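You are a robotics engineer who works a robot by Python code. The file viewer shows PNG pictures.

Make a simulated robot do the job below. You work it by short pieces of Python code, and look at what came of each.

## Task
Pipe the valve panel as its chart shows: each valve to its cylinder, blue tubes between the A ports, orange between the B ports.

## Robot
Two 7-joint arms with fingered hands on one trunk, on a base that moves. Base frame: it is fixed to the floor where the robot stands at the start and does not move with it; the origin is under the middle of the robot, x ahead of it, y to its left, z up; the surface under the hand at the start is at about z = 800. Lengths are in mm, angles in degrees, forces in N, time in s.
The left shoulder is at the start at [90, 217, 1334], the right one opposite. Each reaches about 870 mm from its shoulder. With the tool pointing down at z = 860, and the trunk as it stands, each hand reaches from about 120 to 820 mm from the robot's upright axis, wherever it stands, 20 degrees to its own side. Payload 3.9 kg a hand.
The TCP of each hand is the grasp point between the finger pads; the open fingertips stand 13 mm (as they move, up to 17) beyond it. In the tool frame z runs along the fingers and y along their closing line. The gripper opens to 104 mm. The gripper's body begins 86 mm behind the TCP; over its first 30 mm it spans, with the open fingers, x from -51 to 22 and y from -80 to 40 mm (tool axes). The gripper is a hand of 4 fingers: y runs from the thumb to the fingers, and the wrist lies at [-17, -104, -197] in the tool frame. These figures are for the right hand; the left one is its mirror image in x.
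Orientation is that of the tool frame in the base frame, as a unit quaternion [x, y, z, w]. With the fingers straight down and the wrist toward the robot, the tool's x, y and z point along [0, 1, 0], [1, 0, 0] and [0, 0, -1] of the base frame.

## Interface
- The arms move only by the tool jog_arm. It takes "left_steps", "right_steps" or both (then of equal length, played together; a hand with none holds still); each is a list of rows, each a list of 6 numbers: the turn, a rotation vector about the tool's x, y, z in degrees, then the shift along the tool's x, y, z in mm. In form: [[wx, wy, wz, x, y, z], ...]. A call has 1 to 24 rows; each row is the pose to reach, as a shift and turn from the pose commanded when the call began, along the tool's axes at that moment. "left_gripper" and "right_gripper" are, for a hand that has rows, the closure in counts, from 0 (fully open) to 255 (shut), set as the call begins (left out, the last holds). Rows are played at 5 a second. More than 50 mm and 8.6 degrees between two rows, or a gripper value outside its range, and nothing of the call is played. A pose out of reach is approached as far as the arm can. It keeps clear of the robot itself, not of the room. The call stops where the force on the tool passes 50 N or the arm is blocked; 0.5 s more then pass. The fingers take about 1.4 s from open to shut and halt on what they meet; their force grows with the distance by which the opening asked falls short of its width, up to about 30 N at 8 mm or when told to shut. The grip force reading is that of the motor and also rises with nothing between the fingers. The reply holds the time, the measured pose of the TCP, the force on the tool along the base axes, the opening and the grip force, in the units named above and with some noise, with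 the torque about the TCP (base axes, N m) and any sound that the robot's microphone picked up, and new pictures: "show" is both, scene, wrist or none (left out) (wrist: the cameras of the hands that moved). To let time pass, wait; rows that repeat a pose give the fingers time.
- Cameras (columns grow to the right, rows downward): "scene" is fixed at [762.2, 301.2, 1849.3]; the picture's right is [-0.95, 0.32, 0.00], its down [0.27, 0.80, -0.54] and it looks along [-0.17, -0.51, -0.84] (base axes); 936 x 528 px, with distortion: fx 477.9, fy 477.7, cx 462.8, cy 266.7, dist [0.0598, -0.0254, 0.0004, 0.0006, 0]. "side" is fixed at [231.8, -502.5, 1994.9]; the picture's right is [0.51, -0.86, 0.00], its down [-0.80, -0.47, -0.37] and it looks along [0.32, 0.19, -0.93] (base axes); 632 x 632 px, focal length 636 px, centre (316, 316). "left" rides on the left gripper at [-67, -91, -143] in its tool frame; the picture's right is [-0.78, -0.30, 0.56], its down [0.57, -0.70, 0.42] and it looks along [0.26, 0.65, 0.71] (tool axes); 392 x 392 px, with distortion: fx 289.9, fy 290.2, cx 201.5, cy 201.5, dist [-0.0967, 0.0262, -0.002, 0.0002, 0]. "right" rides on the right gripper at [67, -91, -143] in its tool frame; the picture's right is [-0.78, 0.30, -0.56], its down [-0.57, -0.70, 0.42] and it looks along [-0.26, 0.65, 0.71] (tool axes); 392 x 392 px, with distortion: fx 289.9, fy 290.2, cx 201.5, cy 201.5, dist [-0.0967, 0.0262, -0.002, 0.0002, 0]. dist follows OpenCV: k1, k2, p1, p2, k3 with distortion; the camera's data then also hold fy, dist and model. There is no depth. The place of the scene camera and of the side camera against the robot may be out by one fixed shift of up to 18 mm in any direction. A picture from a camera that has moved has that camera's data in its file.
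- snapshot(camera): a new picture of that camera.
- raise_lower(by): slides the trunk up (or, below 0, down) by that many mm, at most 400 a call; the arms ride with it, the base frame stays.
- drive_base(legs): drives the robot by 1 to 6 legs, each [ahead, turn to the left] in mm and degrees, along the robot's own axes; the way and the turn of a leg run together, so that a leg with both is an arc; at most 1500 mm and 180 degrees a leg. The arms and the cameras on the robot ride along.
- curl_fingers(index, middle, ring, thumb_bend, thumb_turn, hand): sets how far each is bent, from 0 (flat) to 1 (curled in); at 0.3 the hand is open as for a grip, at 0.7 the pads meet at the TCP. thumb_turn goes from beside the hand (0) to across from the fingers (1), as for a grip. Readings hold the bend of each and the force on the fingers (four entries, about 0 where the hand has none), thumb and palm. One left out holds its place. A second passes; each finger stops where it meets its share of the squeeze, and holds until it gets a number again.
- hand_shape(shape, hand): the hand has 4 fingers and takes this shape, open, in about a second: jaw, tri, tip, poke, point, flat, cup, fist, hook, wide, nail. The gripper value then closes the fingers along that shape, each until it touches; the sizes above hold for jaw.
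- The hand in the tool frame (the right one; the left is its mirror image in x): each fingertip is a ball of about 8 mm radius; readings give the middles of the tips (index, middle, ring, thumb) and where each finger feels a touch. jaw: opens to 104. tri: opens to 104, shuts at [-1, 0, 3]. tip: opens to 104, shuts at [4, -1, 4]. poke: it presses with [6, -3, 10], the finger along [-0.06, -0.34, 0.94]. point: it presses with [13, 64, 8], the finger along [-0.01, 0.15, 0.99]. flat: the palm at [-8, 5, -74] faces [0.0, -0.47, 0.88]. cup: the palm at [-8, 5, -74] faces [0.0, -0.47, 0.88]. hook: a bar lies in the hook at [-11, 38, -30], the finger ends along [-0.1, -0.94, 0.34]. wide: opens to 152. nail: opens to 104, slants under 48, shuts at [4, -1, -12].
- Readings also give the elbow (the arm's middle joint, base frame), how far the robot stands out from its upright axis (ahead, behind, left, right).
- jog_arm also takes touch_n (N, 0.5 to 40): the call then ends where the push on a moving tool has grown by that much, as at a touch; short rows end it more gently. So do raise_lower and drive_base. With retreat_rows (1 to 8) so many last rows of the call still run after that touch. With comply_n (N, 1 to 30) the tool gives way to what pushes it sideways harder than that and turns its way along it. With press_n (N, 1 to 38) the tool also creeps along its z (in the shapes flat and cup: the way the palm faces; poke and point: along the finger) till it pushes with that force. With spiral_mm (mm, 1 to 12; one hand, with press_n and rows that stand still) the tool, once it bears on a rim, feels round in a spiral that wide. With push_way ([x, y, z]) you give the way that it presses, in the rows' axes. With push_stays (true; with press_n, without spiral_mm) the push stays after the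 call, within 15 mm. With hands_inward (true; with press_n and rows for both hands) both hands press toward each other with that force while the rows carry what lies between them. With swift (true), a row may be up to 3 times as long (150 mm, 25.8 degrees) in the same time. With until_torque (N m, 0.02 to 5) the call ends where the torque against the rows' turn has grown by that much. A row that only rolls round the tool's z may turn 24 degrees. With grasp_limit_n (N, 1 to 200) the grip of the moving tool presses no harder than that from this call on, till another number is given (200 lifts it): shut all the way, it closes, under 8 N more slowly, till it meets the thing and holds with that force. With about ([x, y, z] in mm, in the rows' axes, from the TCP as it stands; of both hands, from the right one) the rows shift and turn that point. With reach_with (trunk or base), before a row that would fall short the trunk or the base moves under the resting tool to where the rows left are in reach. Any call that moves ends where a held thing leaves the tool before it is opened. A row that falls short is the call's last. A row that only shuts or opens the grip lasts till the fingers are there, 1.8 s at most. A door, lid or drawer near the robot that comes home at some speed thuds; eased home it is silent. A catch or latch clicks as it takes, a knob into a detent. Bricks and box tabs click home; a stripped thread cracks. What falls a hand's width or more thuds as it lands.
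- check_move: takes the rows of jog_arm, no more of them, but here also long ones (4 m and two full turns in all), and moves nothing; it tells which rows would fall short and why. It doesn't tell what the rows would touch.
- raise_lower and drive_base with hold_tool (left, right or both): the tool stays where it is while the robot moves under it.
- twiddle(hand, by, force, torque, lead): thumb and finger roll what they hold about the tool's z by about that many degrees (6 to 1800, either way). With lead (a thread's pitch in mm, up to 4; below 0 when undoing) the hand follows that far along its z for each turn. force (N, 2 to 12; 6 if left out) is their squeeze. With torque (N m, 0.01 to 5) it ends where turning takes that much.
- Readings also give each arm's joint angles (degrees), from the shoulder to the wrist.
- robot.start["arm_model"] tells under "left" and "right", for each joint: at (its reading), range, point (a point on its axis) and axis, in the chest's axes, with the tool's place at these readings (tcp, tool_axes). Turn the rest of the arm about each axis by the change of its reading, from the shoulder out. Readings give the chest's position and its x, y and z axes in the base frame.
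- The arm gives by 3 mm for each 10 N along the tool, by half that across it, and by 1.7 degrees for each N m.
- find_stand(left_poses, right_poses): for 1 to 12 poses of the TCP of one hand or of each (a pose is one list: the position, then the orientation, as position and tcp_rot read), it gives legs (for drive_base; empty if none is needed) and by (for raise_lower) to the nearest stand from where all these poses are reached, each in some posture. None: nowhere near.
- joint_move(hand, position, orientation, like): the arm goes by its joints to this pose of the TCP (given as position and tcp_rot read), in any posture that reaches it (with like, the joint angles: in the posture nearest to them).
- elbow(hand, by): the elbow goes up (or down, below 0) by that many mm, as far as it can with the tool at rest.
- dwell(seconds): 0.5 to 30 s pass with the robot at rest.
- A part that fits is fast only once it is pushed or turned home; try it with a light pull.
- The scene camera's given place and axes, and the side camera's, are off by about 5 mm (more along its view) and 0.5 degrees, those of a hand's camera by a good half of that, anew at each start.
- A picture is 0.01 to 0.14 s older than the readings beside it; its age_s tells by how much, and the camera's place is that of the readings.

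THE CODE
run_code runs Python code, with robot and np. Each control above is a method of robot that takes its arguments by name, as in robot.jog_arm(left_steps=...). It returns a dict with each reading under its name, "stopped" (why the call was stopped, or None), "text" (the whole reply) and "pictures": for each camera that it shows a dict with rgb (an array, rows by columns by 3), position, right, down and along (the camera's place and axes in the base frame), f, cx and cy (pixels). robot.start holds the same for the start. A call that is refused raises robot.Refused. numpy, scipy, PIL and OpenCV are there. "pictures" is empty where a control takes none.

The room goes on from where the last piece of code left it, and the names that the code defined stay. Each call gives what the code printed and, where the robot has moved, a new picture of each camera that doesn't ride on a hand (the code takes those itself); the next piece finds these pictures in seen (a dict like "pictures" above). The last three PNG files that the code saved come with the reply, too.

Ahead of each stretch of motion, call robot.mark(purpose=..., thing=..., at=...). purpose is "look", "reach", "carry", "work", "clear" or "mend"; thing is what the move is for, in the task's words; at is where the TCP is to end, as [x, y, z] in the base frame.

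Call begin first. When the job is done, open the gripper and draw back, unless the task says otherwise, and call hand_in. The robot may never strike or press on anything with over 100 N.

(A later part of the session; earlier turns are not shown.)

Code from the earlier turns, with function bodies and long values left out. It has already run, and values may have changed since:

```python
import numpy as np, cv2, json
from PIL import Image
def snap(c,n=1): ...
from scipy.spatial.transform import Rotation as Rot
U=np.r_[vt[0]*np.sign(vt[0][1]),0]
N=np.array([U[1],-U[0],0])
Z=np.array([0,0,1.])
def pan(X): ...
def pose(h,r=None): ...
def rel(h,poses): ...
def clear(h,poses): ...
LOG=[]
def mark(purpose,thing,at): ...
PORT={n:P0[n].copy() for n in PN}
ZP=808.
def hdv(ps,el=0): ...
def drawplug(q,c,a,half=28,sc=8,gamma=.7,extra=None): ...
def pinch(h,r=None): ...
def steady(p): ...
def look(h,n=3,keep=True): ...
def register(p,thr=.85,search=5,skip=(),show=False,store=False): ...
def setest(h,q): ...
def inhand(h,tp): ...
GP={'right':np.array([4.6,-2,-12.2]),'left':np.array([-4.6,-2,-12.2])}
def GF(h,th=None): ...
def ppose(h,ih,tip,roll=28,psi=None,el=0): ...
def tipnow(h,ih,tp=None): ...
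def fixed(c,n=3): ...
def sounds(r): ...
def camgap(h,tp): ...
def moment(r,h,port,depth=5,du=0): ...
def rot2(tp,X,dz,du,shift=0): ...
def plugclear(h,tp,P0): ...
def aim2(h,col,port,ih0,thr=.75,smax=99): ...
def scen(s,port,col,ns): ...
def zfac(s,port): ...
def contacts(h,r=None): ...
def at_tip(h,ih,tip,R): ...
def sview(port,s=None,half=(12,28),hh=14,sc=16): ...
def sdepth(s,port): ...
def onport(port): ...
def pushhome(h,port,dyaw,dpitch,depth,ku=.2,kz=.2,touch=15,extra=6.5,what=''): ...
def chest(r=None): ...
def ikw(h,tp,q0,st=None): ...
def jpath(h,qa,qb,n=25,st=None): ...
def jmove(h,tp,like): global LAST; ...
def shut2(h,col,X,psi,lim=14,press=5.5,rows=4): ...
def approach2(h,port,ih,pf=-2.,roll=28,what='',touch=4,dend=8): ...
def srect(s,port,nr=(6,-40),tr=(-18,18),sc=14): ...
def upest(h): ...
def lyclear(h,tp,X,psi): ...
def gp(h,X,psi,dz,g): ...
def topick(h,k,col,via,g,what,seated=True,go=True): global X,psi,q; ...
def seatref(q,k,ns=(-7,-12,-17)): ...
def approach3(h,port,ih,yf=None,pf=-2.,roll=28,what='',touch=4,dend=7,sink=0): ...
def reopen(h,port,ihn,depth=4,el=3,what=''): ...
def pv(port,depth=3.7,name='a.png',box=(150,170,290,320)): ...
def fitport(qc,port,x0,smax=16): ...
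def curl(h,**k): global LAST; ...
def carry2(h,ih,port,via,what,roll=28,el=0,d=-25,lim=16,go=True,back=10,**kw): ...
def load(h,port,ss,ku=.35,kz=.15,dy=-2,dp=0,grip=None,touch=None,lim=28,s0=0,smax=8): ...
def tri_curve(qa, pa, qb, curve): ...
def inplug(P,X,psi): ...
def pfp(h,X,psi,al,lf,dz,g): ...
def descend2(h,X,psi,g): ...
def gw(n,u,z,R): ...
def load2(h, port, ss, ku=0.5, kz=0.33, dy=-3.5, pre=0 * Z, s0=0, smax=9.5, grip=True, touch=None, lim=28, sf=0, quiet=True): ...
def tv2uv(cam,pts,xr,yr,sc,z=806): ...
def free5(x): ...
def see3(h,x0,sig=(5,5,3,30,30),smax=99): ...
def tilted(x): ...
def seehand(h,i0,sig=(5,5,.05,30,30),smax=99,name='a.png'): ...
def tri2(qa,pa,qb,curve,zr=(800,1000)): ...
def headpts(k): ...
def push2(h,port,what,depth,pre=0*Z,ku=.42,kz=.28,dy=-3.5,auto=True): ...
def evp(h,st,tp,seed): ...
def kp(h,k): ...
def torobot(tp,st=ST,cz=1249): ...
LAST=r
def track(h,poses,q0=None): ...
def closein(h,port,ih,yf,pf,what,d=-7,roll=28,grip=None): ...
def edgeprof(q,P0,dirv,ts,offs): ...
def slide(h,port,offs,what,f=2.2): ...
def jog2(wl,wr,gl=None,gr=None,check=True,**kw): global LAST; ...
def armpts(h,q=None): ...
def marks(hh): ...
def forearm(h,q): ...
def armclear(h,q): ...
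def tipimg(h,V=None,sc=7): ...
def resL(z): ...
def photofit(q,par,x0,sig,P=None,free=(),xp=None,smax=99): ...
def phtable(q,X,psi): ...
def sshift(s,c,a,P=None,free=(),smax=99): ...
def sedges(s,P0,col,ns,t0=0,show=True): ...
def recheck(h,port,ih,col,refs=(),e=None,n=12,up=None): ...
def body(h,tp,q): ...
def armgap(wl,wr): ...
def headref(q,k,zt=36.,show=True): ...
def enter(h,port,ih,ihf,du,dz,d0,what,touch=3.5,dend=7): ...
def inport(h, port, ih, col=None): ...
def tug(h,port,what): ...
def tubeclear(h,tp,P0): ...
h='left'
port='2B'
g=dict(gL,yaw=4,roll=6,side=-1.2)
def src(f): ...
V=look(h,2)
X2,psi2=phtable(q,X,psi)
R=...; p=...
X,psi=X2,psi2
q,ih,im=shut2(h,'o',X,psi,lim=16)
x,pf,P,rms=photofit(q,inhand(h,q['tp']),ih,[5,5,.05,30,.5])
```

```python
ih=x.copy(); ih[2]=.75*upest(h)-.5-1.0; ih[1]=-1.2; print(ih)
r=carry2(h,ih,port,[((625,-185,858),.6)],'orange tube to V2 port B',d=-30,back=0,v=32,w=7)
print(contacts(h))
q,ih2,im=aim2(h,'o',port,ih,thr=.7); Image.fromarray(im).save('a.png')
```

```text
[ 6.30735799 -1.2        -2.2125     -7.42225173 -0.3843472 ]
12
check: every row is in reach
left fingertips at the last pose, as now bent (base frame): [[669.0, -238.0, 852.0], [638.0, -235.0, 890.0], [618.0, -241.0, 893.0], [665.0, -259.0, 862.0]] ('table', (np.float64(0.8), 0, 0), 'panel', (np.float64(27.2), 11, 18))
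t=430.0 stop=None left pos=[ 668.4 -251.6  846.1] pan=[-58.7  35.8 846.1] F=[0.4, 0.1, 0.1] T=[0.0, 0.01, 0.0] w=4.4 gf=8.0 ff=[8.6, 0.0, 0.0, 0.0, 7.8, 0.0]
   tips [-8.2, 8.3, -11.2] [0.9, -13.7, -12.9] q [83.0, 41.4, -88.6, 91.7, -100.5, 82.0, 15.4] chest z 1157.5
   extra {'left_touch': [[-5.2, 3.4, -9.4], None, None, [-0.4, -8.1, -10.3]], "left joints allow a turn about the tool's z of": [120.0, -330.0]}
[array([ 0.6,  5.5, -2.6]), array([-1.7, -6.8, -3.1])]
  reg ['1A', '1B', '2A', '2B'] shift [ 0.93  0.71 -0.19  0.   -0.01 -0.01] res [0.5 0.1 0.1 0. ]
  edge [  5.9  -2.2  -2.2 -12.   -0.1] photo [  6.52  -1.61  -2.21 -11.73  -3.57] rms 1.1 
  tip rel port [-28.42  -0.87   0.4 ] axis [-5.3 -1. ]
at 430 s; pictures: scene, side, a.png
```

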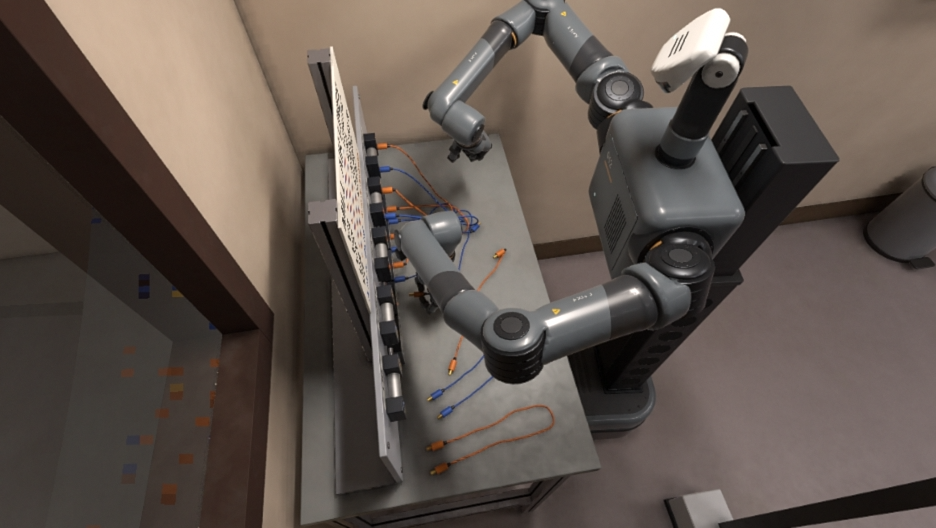

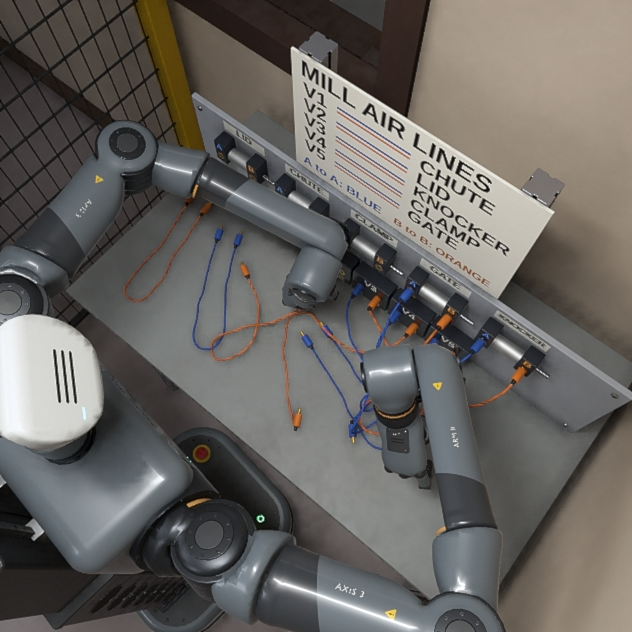

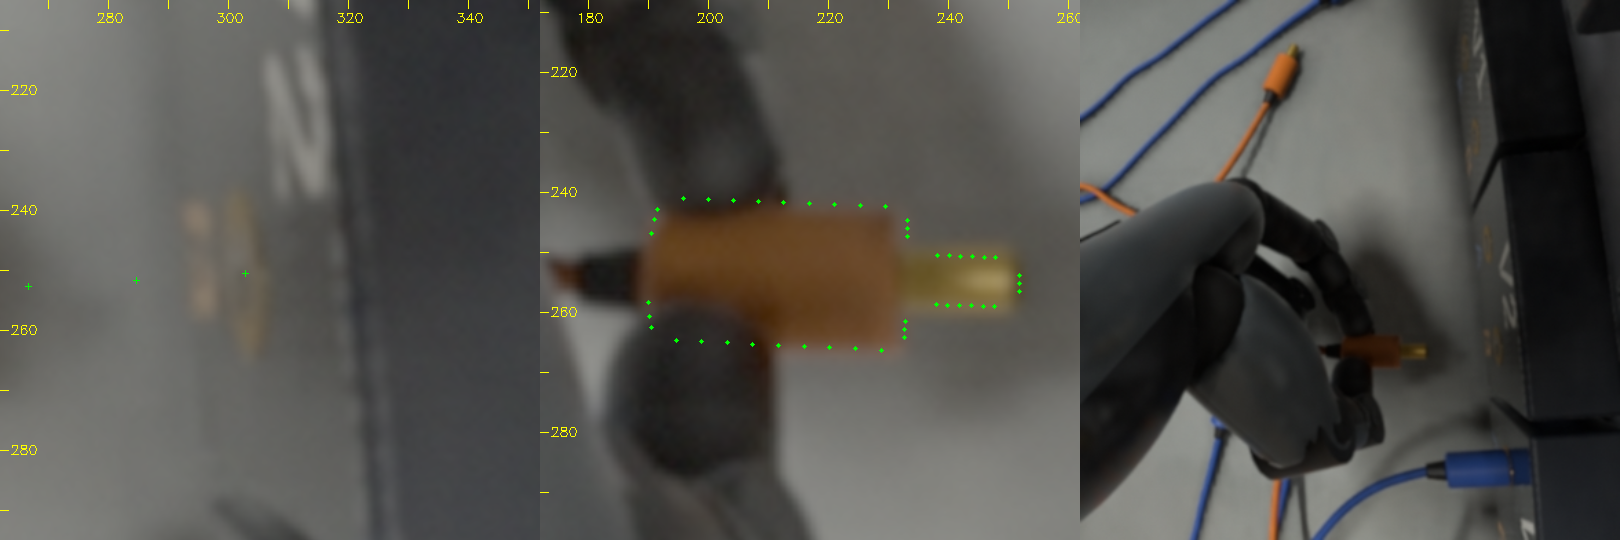

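```python
for hh in('right','left'):
  for i,r in enumerate(LOG):
    if hh+'_position' not in r or not r.get(hh+'_touch') or r['t']<200: continue
    if r[hh+'_grip_force']>4 and np.linalg.norm(np.array(r[hh+'_position'])-np.array(LOG[i-1].get(hh+'_position',r[hh+'_position'])))>4:
        print(hh,r['t'],pan(np.array(r[hh+'_position']))[0].round(0),'w',r[hh+'_gripper_width'],'gf',r[hh+'_grip_force'],[None if c is None else c.tolist() for c in contacts(hh,r)])
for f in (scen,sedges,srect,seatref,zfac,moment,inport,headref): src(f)
```

```text
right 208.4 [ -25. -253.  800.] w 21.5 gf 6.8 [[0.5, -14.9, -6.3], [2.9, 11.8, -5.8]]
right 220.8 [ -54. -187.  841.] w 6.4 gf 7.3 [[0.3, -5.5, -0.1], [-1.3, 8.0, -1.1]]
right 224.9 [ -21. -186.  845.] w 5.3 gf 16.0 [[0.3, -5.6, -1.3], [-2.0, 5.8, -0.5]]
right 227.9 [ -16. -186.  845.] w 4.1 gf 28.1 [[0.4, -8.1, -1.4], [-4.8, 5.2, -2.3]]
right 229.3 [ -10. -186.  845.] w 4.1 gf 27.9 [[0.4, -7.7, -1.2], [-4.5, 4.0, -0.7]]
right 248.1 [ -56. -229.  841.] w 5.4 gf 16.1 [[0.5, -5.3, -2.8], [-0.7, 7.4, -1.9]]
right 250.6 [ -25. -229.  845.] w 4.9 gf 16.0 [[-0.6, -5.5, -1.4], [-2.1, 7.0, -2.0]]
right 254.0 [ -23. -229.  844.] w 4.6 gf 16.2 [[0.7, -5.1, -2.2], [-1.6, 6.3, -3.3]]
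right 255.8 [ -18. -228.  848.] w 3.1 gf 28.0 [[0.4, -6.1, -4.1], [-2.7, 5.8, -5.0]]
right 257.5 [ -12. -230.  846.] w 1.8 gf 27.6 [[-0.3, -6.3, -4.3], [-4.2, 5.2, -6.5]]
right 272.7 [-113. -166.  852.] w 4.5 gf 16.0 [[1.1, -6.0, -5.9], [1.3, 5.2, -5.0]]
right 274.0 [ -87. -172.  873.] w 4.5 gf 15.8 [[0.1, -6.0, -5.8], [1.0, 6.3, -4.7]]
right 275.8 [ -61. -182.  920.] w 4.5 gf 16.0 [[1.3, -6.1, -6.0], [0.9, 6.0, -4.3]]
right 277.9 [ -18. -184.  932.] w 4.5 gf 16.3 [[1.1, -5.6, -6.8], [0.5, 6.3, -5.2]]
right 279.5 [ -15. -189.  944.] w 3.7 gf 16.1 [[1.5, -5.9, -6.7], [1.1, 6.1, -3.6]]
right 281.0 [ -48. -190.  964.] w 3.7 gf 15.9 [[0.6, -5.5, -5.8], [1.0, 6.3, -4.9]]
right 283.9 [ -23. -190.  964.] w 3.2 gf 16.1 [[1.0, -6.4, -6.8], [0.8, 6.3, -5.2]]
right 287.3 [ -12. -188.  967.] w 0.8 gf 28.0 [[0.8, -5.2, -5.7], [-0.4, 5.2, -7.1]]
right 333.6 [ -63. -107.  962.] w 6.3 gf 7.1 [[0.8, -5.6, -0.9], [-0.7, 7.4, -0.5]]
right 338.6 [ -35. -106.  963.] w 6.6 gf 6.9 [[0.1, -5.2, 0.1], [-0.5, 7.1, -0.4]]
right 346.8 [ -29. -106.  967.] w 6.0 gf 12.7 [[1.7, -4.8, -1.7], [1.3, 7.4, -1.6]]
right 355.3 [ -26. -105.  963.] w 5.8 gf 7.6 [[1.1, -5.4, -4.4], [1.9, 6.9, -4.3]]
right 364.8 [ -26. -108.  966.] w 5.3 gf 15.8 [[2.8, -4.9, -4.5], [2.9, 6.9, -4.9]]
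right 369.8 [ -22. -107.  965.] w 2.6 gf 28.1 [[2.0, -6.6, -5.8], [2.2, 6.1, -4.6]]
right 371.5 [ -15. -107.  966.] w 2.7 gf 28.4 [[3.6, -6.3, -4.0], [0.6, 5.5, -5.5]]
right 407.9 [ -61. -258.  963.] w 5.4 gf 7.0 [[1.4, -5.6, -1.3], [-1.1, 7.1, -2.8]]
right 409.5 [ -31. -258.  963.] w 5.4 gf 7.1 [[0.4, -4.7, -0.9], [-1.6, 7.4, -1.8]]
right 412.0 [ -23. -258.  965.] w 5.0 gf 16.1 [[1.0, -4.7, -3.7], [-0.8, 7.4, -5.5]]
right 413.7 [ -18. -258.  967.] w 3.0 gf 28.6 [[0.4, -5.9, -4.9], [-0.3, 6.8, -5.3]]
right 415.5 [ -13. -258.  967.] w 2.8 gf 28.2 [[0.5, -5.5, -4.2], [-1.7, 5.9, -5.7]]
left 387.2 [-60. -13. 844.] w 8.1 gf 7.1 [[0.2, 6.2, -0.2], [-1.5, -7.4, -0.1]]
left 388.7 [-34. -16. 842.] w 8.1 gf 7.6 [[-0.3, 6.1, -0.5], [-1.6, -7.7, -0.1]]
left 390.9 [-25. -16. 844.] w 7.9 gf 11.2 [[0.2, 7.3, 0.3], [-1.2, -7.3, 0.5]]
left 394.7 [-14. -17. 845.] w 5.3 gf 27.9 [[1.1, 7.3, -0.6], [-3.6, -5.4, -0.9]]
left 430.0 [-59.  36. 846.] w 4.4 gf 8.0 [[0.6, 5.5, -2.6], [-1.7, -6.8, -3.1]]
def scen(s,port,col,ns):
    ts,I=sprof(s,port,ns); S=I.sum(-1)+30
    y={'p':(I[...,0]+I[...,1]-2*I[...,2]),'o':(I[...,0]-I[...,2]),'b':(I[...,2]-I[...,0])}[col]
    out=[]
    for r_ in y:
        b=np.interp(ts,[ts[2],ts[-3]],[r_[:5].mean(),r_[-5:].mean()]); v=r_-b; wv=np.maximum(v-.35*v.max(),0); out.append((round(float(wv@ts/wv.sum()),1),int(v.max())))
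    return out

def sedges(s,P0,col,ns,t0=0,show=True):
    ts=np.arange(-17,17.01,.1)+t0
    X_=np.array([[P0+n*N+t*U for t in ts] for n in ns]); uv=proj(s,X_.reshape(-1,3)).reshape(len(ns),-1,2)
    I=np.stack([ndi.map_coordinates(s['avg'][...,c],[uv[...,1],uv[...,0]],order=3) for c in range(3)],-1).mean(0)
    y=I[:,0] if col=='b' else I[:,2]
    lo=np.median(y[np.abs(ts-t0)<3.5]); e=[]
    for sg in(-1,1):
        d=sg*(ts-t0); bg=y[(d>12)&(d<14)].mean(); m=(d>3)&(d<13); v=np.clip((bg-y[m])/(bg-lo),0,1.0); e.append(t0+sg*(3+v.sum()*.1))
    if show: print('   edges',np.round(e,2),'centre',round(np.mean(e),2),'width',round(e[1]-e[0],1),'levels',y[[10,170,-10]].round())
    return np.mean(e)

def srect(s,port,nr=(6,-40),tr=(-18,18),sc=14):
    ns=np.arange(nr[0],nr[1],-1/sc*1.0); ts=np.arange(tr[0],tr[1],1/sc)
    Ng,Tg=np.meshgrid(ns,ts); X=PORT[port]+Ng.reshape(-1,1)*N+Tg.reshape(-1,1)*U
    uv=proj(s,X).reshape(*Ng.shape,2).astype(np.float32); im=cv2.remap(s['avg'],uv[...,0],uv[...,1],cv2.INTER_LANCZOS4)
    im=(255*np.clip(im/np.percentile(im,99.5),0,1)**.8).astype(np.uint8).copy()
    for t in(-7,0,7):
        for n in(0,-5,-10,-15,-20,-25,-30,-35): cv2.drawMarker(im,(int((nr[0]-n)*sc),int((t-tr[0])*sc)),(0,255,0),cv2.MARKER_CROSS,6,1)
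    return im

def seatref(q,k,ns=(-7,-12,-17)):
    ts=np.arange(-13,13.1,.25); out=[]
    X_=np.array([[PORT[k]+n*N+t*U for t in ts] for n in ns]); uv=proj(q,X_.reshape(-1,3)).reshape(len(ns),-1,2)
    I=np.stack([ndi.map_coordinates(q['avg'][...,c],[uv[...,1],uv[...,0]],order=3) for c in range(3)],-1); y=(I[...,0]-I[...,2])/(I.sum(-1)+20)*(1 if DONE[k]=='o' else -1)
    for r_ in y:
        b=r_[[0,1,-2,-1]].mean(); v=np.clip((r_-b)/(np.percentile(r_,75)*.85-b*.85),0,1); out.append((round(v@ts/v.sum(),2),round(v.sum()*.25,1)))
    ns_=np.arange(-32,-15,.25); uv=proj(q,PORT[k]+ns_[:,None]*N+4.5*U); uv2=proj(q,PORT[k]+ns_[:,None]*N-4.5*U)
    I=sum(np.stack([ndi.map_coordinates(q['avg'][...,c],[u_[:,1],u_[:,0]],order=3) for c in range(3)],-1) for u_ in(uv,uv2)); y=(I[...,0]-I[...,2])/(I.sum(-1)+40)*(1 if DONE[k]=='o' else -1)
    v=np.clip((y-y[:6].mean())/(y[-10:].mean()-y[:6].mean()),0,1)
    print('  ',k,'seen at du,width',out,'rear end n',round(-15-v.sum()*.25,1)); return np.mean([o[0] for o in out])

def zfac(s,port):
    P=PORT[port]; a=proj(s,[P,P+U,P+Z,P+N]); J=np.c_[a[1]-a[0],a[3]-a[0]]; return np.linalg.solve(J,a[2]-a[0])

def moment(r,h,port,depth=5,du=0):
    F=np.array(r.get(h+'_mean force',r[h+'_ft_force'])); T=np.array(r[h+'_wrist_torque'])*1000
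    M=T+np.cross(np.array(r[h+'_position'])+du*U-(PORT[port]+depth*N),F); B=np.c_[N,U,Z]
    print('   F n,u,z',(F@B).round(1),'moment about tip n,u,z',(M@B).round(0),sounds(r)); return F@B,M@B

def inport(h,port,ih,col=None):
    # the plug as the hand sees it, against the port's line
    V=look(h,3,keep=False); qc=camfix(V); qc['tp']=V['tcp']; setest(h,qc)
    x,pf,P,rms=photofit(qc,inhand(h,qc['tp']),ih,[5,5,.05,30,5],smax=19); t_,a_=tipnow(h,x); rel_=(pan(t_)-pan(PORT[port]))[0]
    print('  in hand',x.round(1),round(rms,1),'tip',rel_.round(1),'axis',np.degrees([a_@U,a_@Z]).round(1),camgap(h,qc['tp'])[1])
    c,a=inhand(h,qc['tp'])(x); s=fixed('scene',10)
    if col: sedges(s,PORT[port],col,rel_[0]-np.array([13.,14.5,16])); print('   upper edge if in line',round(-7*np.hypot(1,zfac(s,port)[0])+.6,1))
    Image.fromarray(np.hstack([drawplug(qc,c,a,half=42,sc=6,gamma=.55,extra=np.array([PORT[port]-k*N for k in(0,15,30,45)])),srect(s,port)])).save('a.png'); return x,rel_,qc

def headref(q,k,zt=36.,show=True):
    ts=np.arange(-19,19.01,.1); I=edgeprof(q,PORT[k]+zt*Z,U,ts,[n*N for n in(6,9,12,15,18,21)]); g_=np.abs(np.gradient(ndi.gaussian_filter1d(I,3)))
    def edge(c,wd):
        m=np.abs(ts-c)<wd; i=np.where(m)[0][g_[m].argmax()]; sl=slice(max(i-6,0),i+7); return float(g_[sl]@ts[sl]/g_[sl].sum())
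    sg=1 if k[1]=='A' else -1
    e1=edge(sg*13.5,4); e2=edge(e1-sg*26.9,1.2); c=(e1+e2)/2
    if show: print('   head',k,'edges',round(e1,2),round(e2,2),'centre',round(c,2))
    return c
at 430 s; pictures: none, as the robot has not moved
```

```python
s=fixed('scene',12); t_,a_=tipnow(h,ih2); rel_=(pan(t_)-pan(PORT[port]))[0]; zf=zfac(s,port)[0]; print(rel_,zf,'apparent',rel_[1]+zf*rel_[2], 'slope',a_@U+zf*a_@Z)
print(scen(s,port,'p',rel_[0]-np.array([1.5,3.5,5.5,7.5])))
print(scen(s,port,'o',rel_[0]-np.array([13,15,17,19,21])))
sedges(s,PORT[port],'o',rel_[0]-np.array([13.,14.5,16]))
Image.fromarray(srect(s,port,nr=(6,-64))).save('a.png')
for yf in(-12,-8,-4,0,4):
    i=ih2.copy(); i[3]=yf; i[4]=-1; pe=ppose(h,i,PORT[port]+10.7*N,28); print(yf,camgap(h,pe),clear(h,[pe]))
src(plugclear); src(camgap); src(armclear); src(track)
```

```text
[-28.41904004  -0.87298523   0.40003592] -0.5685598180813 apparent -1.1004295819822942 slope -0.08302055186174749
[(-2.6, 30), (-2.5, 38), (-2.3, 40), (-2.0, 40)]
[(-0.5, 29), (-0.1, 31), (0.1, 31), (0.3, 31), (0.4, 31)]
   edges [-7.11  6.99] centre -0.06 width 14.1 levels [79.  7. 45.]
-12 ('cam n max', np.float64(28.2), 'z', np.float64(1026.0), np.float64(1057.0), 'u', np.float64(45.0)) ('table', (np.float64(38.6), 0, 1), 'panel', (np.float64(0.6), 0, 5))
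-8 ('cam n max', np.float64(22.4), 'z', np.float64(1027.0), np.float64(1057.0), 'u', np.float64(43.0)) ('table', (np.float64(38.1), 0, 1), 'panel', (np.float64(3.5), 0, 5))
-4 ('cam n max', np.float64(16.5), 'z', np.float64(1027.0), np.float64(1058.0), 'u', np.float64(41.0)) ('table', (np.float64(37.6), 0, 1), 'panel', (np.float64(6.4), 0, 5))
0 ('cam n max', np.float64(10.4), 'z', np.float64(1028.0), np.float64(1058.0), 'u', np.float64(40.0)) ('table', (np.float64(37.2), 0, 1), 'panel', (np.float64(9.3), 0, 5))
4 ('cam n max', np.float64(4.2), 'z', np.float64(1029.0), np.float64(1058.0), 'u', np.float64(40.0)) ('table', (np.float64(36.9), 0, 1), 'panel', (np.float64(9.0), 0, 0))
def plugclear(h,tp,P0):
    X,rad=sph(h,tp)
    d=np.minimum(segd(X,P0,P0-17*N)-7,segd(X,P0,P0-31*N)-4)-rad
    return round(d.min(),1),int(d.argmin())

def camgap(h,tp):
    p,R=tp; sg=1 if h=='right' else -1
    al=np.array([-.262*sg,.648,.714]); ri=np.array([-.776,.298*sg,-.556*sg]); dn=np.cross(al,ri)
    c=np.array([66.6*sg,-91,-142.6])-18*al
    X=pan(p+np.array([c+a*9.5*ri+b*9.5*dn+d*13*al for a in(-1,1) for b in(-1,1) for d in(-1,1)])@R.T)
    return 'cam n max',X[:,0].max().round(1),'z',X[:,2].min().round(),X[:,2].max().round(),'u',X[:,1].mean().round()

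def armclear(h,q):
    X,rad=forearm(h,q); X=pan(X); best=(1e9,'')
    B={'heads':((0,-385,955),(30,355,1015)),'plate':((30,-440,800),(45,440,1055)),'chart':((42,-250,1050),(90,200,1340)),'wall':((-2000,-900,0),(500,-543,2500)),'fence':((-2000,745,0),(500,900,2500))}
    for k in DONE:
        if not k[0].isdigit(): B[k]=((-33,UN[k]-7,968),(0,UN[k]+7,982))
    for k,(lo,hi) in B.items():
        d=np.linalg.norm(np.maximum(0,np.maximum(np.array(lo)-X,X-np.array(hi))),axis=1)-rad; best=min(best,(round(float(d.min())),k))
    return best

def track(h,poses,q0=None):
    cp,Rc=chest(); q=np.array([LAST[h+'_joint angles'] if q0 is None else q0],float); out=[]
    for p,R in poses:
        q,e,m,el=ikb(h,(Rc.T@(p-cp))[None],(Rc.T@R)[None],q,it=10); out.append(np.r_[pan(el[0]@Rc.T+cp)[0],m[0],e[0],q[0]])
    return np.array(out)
at 430 s; pictures: a.png
```

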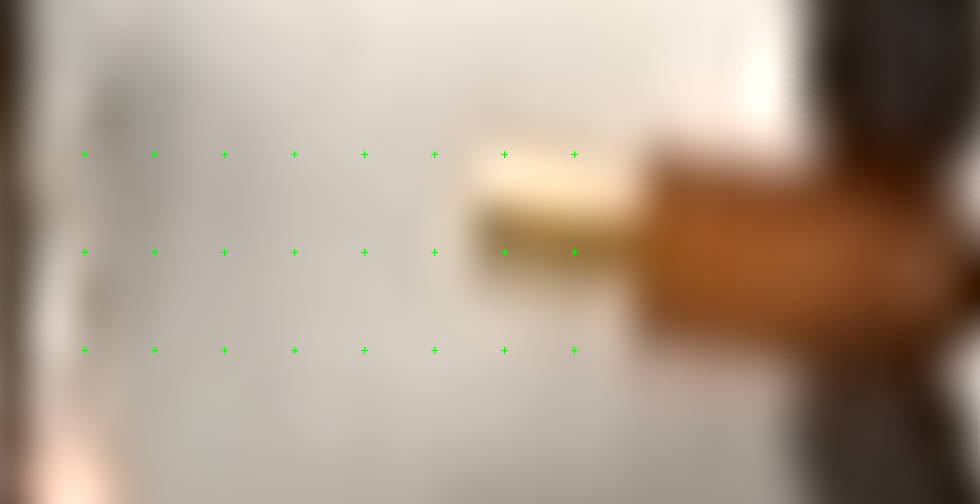

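```python
ih=ih2.copy(); what='orange tube to V2 port B'
ihf=closein(h,port,ih,-8,-2,what)
ih2,rel_,qc=recheck(h,port,ih,'o',refs=('3A',))
```

```text
at home ('cam n max', np.float64(19.3), 'z', np.float64(1027.0), np.float64(1058.0), 'u', np.float64(43.0)) ('table', (np.float64(37.8), 0, 1), 'panel', (np.float64(3.8), 0, 5))
t=431.2 stop=None left pos=[ 689.9 -254.3  844.3] pan=[-37.1  36.4 844.3] F=[0.2, 0.1, 0.8] T=[0.0, 0.02, -0.02] w=4.4 gf=7.2 ff=[7.9, 0.1, 0.0, 0.0, 7.1, 0.0]
   tips [-8.2, 8.3, -11.2] [0.9, -13.7, -12.9] q [83.0, 40.2, -88.7, 88.0, -101.3, 81.5, 14.5] chest z 1157.5
   extra {'left_touch': [[-4.9, 2.4, -10.4], None, None, [-0.4, -9.0, -9.8]], "left joints allow a turn about the tool's z of": [120.0, -340.0]}
   [array([ 0.1,  4.4, -1.8]), array([-1.3, -7.7, -3.5])]
  in hand [  6.32  -2.07  -2.22 -10.4   -3.47] 1.4 tip [-8.09  0.01 -0.3 ] axis [-3. -0.] contacts up -2.6
   3A seen at du,width [(np.float64(-0.72), np.float32(14.1)), (np.float64(-0.77), np.float32(14.0)), (np.float64(-0.97), np.float32(13.8))] rear end n -24.4
   edges [-6.37  8.24] centre 0.94 width 14.6 levels [70.  3. 38.]
  du 0.83 scene pin [(0.1, 60), (0.3, 69), (0.5, 70), (0.7, 65)] expected pin 1.23 body 1.75 upper edge -5.71 zf -0.57
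at 431 s; pictures: scene, side, a.png
```

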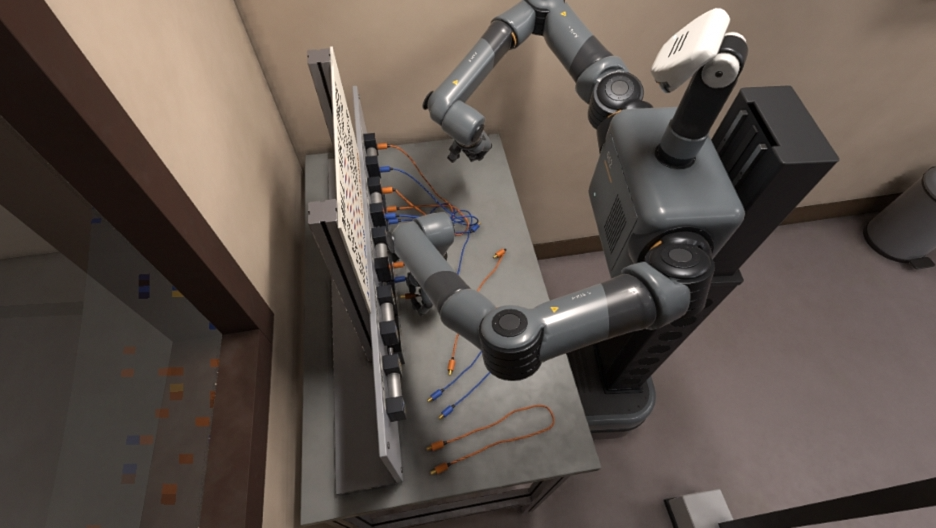

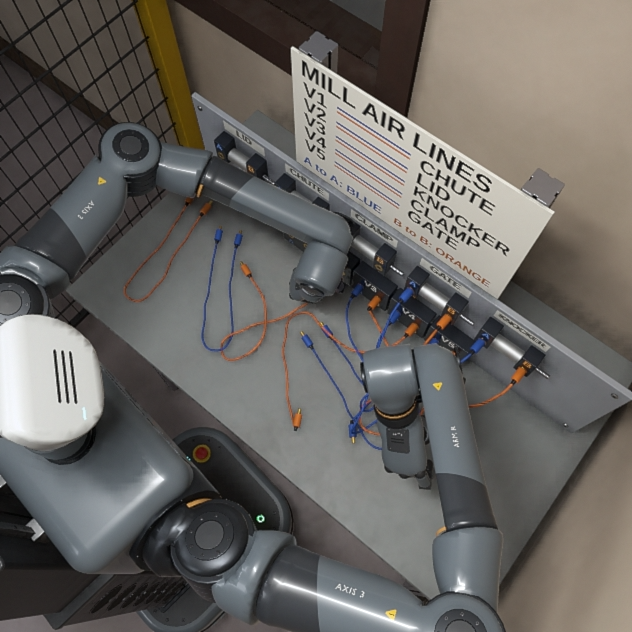

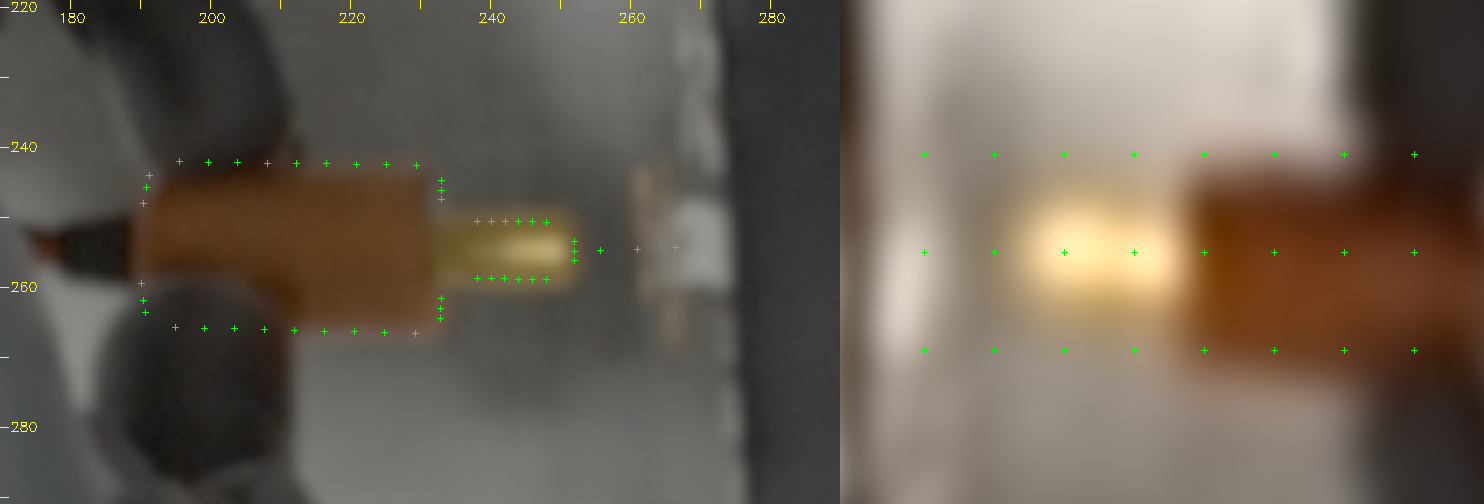

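```python
ih=ih2.copy()
r=enter(h,port,ih,ihf,.6,.3,rel_[0],what)
x,rel_,qc=inport(h,port,ih,'o')
```

```text
t=433.6 stop=stopped in row 10 (left hand): the force on the tool changed by as much as was asked; the commanded pose now lies on the row's line, as far along as the tool got left pos=[ 700.7 -258.7  844.5] pan=[-25.7  33.7 844.5] F=[0.1, -0.3, 0.5] T=[0.0, 0.01, 0.05] w=4.2 gf=13.2 ff=[12.5, 0.1, 0.1, 0.0, 10.9, 0.0]
   tips [-8.2, 8.3, -11.2] [0.9, -13.7, -12.9] q [83.0, 39.3, -88.6, 85.3, -101.1, 81.3, 12.8] chest z 1157.5
   extra {'left_touch': [[-5.0, 4.1, -8.7], None, None, [-1.0, -8.2, -9.6]], "left joints allow a turn about the tool's z of": [120.0, -340.0], 'stopped in row 10 (left hand)': "the force on the tool changed by as much as was asked; the commanded pose now lies on the row's line, as far along as the tool got"}
   F n,u,z [ 0.1 -0.3  0.5] moment about tip n,u,z [-7. 23. 59.] []
   [array([ 0.6,  6.2, -3.4]), array([-0.8, -6.7, -3.5])]
  in hand [ 6.1 -1.6 -2.2 -9.  -1.8] 1.6 tip [ 2.7 -1.5 -0.7] axis [-0.7  0.9] 10.9
   edges [-6.5   8.35] centre 0.92 width 14.9 levels [64.  4. 29.]
   upper edge if in line -7.5
at 434 s; pictures: scene, side, a.png
```

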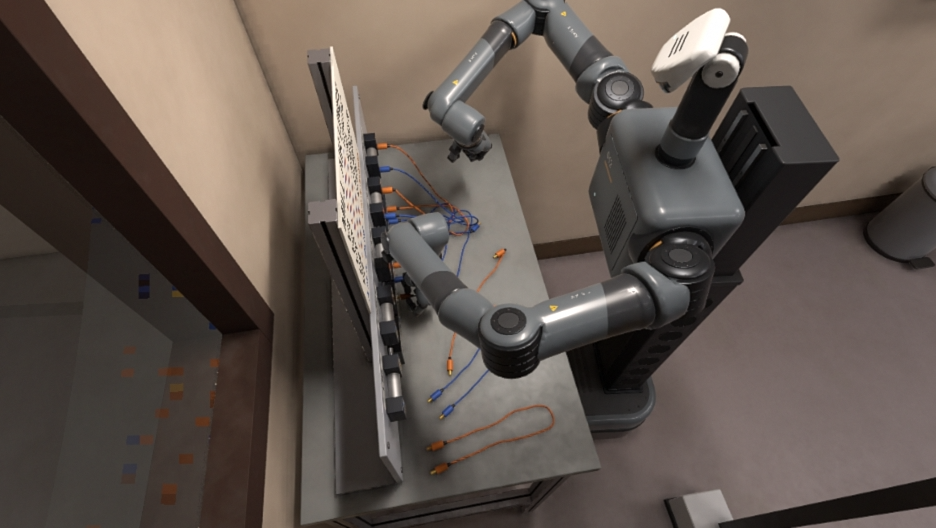

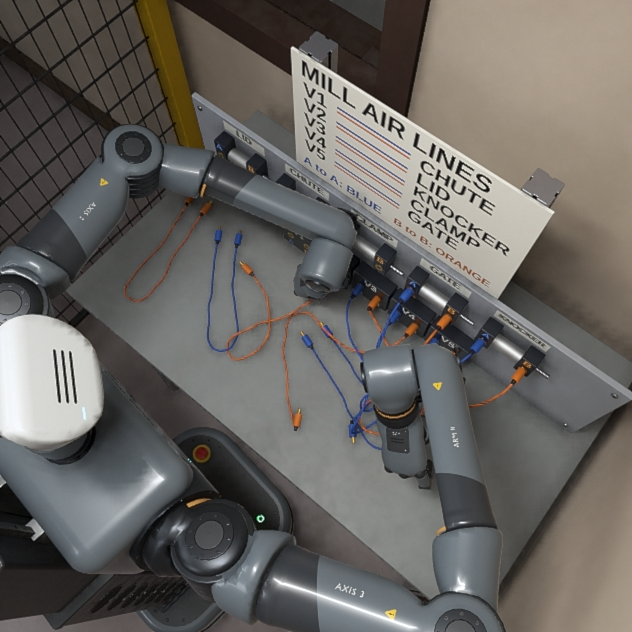

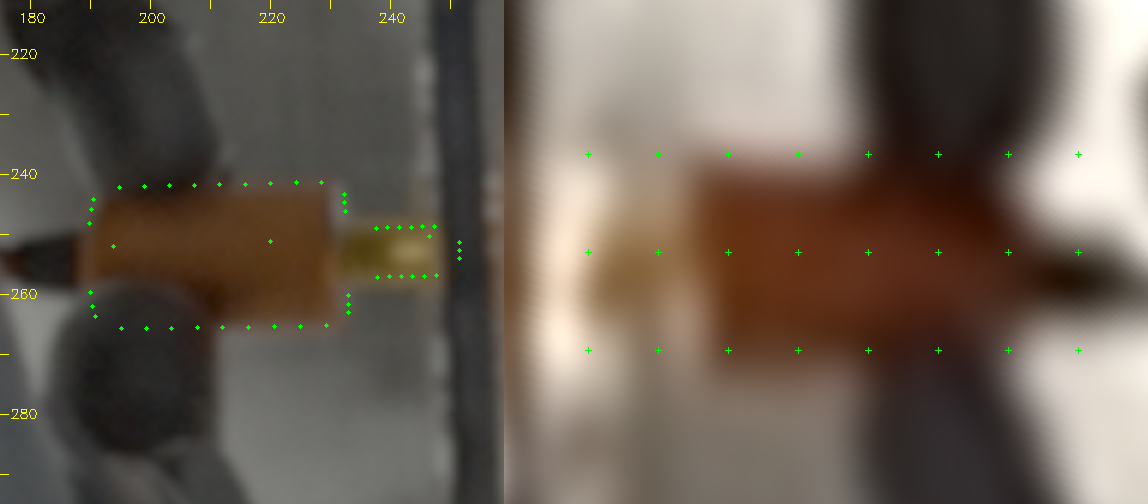

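```python
r=push2(h,port,what,2.9,pre=.6*Z,ku=.36,kz=.24)
```

```text
t 435.5 None [-20.8  33.1 844.8] [29.2, 0.0, 0.1, 0.1, 23.6, 0.0] 3.2
   F n,u,z [-6.   2.3 -1.7] moment about tip n,u,z [-38.  29. -65.] []
   [array([ 1.3,  5.9, -3.3]), array([-1. , -5.6, -3.8])] 15.3
  t 437.5 stopped in row 7 (left hand): the force on the tool changed by as much as was asked; the commanded pose now lies on the row's line, as far along as the tool got [-19.1  32.5 845.1] [30.8, 0.0, 0.1, 0.1, 25.6, 0.1] 2.8
   F n,u,z [-3.   3.7 -0.5] moment about tip n,u,z [ 78.  45. -39.] []
   [array([ 1.1,  5.4, -3.9]), array([-2.6, -5.1, -4.6])] 16.9
at 437 s; pictures: scene, side
```

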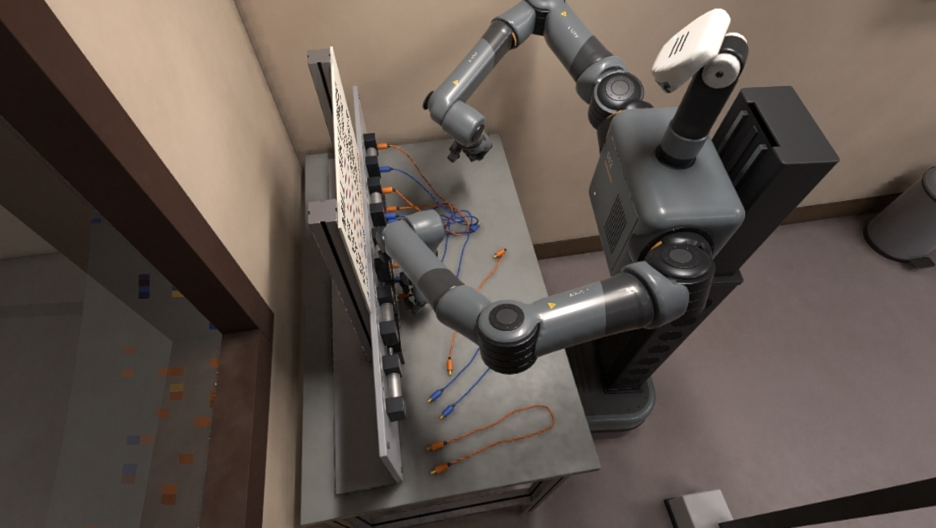

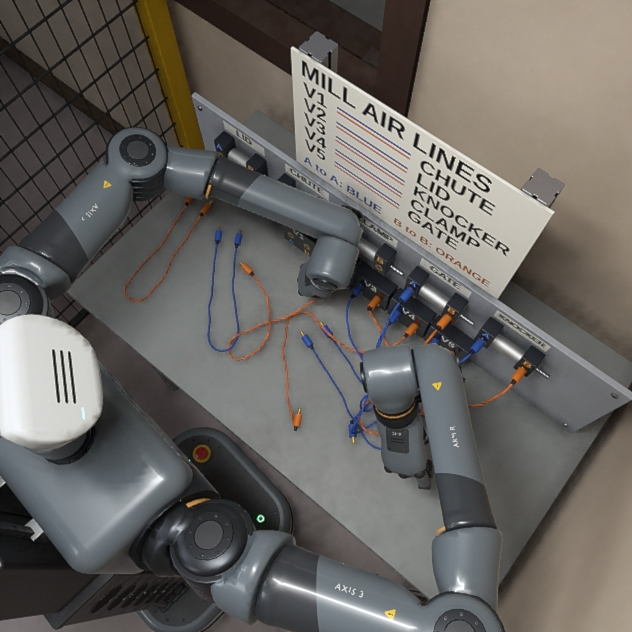

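```python
x,rel_,qc=inport(h,port,x,'o')
print(LAST['text'][-700:])
for r in LOG:
    if 380<r['t']<400 and 'left_position' in r and r.get('left_touch'):
        print(r['t'],pan(np.array(r['left_position']))[0].round(1),r['stopped'] and r['stopped'][:40],sounds(r)); moment(r,'left','4A')
```

```text
in hand [  2.6  -2.   -2.2 -11.9  -2. ] 0.4 tip [ 5.5 -3.   1.1] axis [0.5 1.9] 17.1
   edges [-7.75  6.89] centre -0.43 width 14.6 levels [56.  7. 22.]
   upper edge if in line -7.5
 0.0]
right_fingertips: [[9.2, 18.5, -12.5], [-11.3, -3.0, -46.1], [-30.6, -6.6, -54.4], [0.1, -20.3, -14.1]]
right_joint angles: [82.7, 87.5, -85.6, 121.0, -94.2, 104.1, 20.4]
right_elbow: [240.1, -661.0, 1238.4]
left joints allow a turn about the tool's z of: [130.0, -340.0]
trunk travel left (down, up): [-610.0, 330.0]
robot x, y, heading: [154.0, -151.8, -14.7]
stands out: [602.0, 241.0, 372.0, 549.0]
chest position: [155.1, -149.4, 1157.4]
chest axes: [[0.9656, -0.2601, 0.0006], [0.2601, 0.9656, -0.0004], [-0.0005, 0.0005, 1.0]]
stopped in row 7 (left hand): the force on the tool changed by as much as was asked; the commanded pose now lies on the row's line, as far along as the tool got
383.2 [-50.5  76.9 796.4] stopped in row 6 (left hand): the force  []
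   F n,u,z [-0.5 -1.1  0.2] moment about tip n,u,z [-59.  38. 146.] []
384.9 [-50.2  78.1 793.8] None []
   F n,u,z [1.  0.1 4.6] moment about tip n,u,z [ 796.  228. -165.] []
387.2 [-60.4 -12.8 844. ] None []
   F n,u,z [ 0.1 -0.8 -1.2] moment about tip n,u,z [-114.  -70.   21.] []
388.7 [-33.8 -15.8 842.3] None []
   F n,u,z [-0.4 -0.6 -0.7] moment about tip n,u,z [-74. -33.  27.] []
390.9 [-25.  -15.7 843.6] stopped in row 8 (left hand): the force  []
   F n,u,z [-0.2 -0.6 -0.6] moment about tip n,u,z [-41.   7.  46.] []
392.1 [-21.8 -15.1 844. ] None []
   F n,u,z [-3.3  1.2 -1.4] moment about tip n,u,z [-123.   -3.  346.] []
393.2 [-21.4 -17.4 844.9] None []
   F n,u,z [-8.9  2.3 -3.6] moment about tip n,u,z [-300.   -7.  712.] []
394.7 [-13.8 -16.5 844.7] None ['heard: snap']
   F n,u,z [-11.    4.1  -3.7] moment about tip n,u,z [-305.    1.  965.] ['heard: snap']
395.6 [-14.2 -15.5 844.1] None []
   F n,u,z [ 1.3  3.3 -2.1] moment about tip n,u,z [-158.   13. -153.] []
at 437 s; pictures: a.png
```

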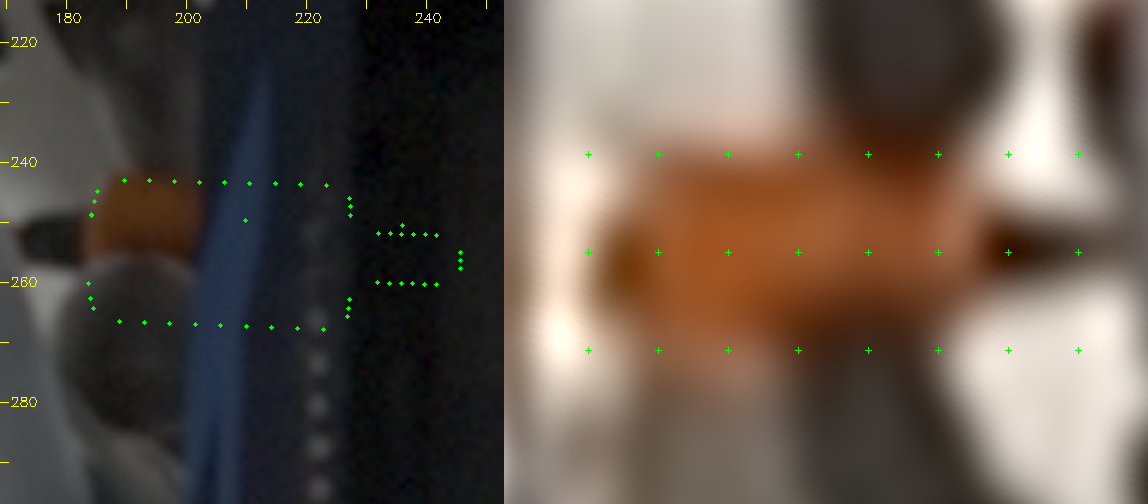

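```python
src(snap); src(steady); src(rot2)
r=robot.snapshot(camera='left'); print([k for k in r if k!='pictures'])
for rr in LOG:
    if 'heard: snap' in sounds(rr):
        i=LOG.index(rr) if False else [k for k,v in enumerate(LOG) if v is rr][0]
        hh='left' if 380<rr['t']<400 else 'right'
        pt=min(PORT,key=lambda k:np.linalg.norm(PORT[k]-np.array(rr[hh+'_position'])))
        print(pt,rr['t'])
        for j in(i-2,i-1,i):
            print('    ',pan(np.array(LOG[j][hh+'_position']))[0].round(1),'stop' if LOG[j]['stopped'] else '',end=''); moment(LOG[j],hh,pt)
```

```text
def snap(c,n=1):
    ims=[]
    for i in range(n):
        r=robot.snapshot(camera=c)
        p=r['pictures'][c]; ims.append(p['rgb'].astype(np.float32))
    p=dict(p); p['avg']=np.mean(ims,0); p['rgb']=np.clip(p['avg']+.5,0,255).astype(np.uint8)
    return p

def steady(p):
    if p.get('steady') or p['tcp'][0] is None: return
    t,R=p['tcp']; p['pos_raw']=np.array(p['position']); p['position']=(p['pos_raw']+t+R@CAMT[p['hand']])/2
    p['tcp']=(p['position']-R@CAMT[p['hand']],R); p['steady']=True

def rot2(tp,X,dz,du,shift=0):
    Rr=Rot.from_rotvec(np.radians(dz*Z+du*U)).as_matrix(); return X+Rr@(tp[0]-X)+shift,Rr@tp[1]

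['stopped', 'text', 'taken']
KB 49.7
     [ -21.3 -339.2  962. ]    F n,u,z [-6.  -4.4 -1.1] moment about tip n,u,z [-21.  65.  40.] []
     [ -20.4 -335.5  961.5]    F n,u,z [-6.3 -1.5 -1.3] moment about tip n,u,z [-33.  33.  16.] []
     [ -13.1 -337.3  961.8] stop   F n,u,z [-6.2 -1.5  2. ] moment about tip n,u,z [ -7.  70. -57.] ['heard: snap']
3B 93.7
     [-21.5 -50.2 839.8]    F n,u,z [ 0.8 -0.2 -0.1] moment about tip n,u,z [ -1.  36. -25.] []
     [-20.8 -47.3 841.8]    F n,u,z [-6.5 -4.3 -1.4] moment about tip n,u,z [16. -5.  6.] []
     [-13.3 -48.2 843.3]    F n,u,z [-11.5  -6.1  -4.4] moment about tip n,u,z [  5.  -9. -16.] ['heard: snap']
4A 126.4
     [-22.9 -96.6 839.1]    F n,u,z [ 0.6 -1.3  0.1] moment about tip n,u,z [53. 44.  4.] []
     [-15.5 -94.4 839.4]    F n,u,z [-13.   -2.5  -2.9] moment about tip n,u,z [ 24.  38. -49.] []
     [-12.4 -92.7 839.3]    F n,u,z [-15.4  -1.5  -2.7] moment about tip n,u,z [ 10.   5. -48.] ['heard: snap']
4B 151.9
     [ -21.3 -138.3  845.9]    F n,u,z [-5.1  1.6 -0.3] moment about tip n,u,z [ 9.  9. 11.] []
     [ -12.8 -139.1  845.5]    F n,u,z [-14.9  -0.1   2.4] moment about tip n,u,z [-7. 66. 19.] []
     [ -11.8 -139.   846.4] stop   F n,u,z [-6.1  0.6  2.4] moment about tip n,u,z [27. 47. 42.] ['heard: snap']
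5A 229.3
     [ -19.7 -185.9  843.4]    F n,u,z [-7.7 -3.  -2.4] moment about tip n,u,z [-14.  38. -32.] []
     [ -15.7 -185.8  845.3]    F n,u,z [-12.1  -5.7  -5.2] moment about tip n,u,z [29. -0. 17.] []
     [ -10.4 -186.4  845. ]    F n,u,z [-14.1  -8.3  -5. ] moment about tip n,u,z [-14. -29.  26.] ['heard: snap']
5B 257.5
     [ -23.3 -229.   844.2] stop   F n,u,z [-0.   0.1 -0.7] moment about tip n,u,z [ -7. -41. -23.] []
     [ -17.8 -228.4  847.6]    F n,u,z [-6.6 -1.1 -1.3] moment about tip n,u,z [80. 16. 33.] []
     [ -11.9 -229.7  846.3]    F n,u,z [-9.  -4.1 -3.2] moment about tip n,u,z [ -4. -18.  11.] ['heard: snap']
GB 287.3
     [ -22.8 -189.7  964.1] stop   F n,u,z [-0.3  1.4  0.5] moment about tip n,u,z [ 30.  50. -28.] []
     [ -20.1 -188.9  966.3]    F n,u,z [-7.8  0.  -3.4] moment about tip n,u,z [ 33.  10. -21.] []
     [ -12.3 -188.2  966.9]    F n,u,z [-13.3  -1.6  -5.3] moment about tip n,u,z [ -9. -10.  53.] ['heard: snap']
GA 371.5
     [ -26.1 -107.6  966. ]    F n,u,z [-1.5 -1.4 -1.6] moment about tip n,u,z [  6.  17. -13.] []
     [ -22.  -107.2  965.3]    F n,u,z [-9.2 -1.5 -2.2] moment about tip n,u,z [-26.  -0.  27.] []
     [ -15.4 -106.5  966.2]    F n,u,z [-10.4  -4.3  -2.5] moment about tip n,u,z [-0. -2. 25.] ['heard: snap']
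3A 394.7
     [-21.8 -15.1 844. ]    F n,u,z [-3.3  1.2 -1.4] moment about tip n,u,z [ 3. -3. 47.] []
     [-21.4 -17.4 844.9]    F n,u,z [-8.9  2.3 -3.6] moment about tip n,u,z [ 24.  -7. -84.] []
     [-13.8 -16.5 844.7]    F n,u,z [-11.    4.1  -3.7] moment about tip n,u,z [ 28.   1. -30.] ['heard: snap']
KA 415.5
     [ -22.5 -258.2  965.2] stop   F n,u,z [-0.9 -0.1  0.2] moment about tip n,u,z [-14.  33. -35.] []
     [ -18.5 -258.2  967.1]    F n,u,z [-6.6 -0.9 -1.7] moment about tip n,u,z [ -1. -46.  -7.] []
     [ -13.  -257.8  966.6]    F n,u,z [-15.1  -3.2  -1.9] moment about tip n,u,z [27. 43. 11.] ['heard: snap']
at 437 s; pictures: none, as the robot has not moved
```

```python
mark('work',what,pose(h)[0]+6*N)
r,F,M=load2(h,port,[1.5,3,4.5,5.9,7.2,8.4,9.4],ku=.12,kz=.2,dy=-1.5,pre=.3*U+.2*Z,grip=False,touch=16)
```

```text
t 439.1 None [-14.2  33.1 847.2] [31.2, 0.1, 0.0, 0.0, 22.8, 0.1] 2.7
   F n,u,z [-11.3   6.1  -3.7] moment about tip n,u,z [  28.  -26. -103.] ['heard: snap']
   [array([ 1. ,  6.7, -4.1]), array([-3.4, -4.4, -6.5])] 22.1
at 439 s; pictures: scene, side
```

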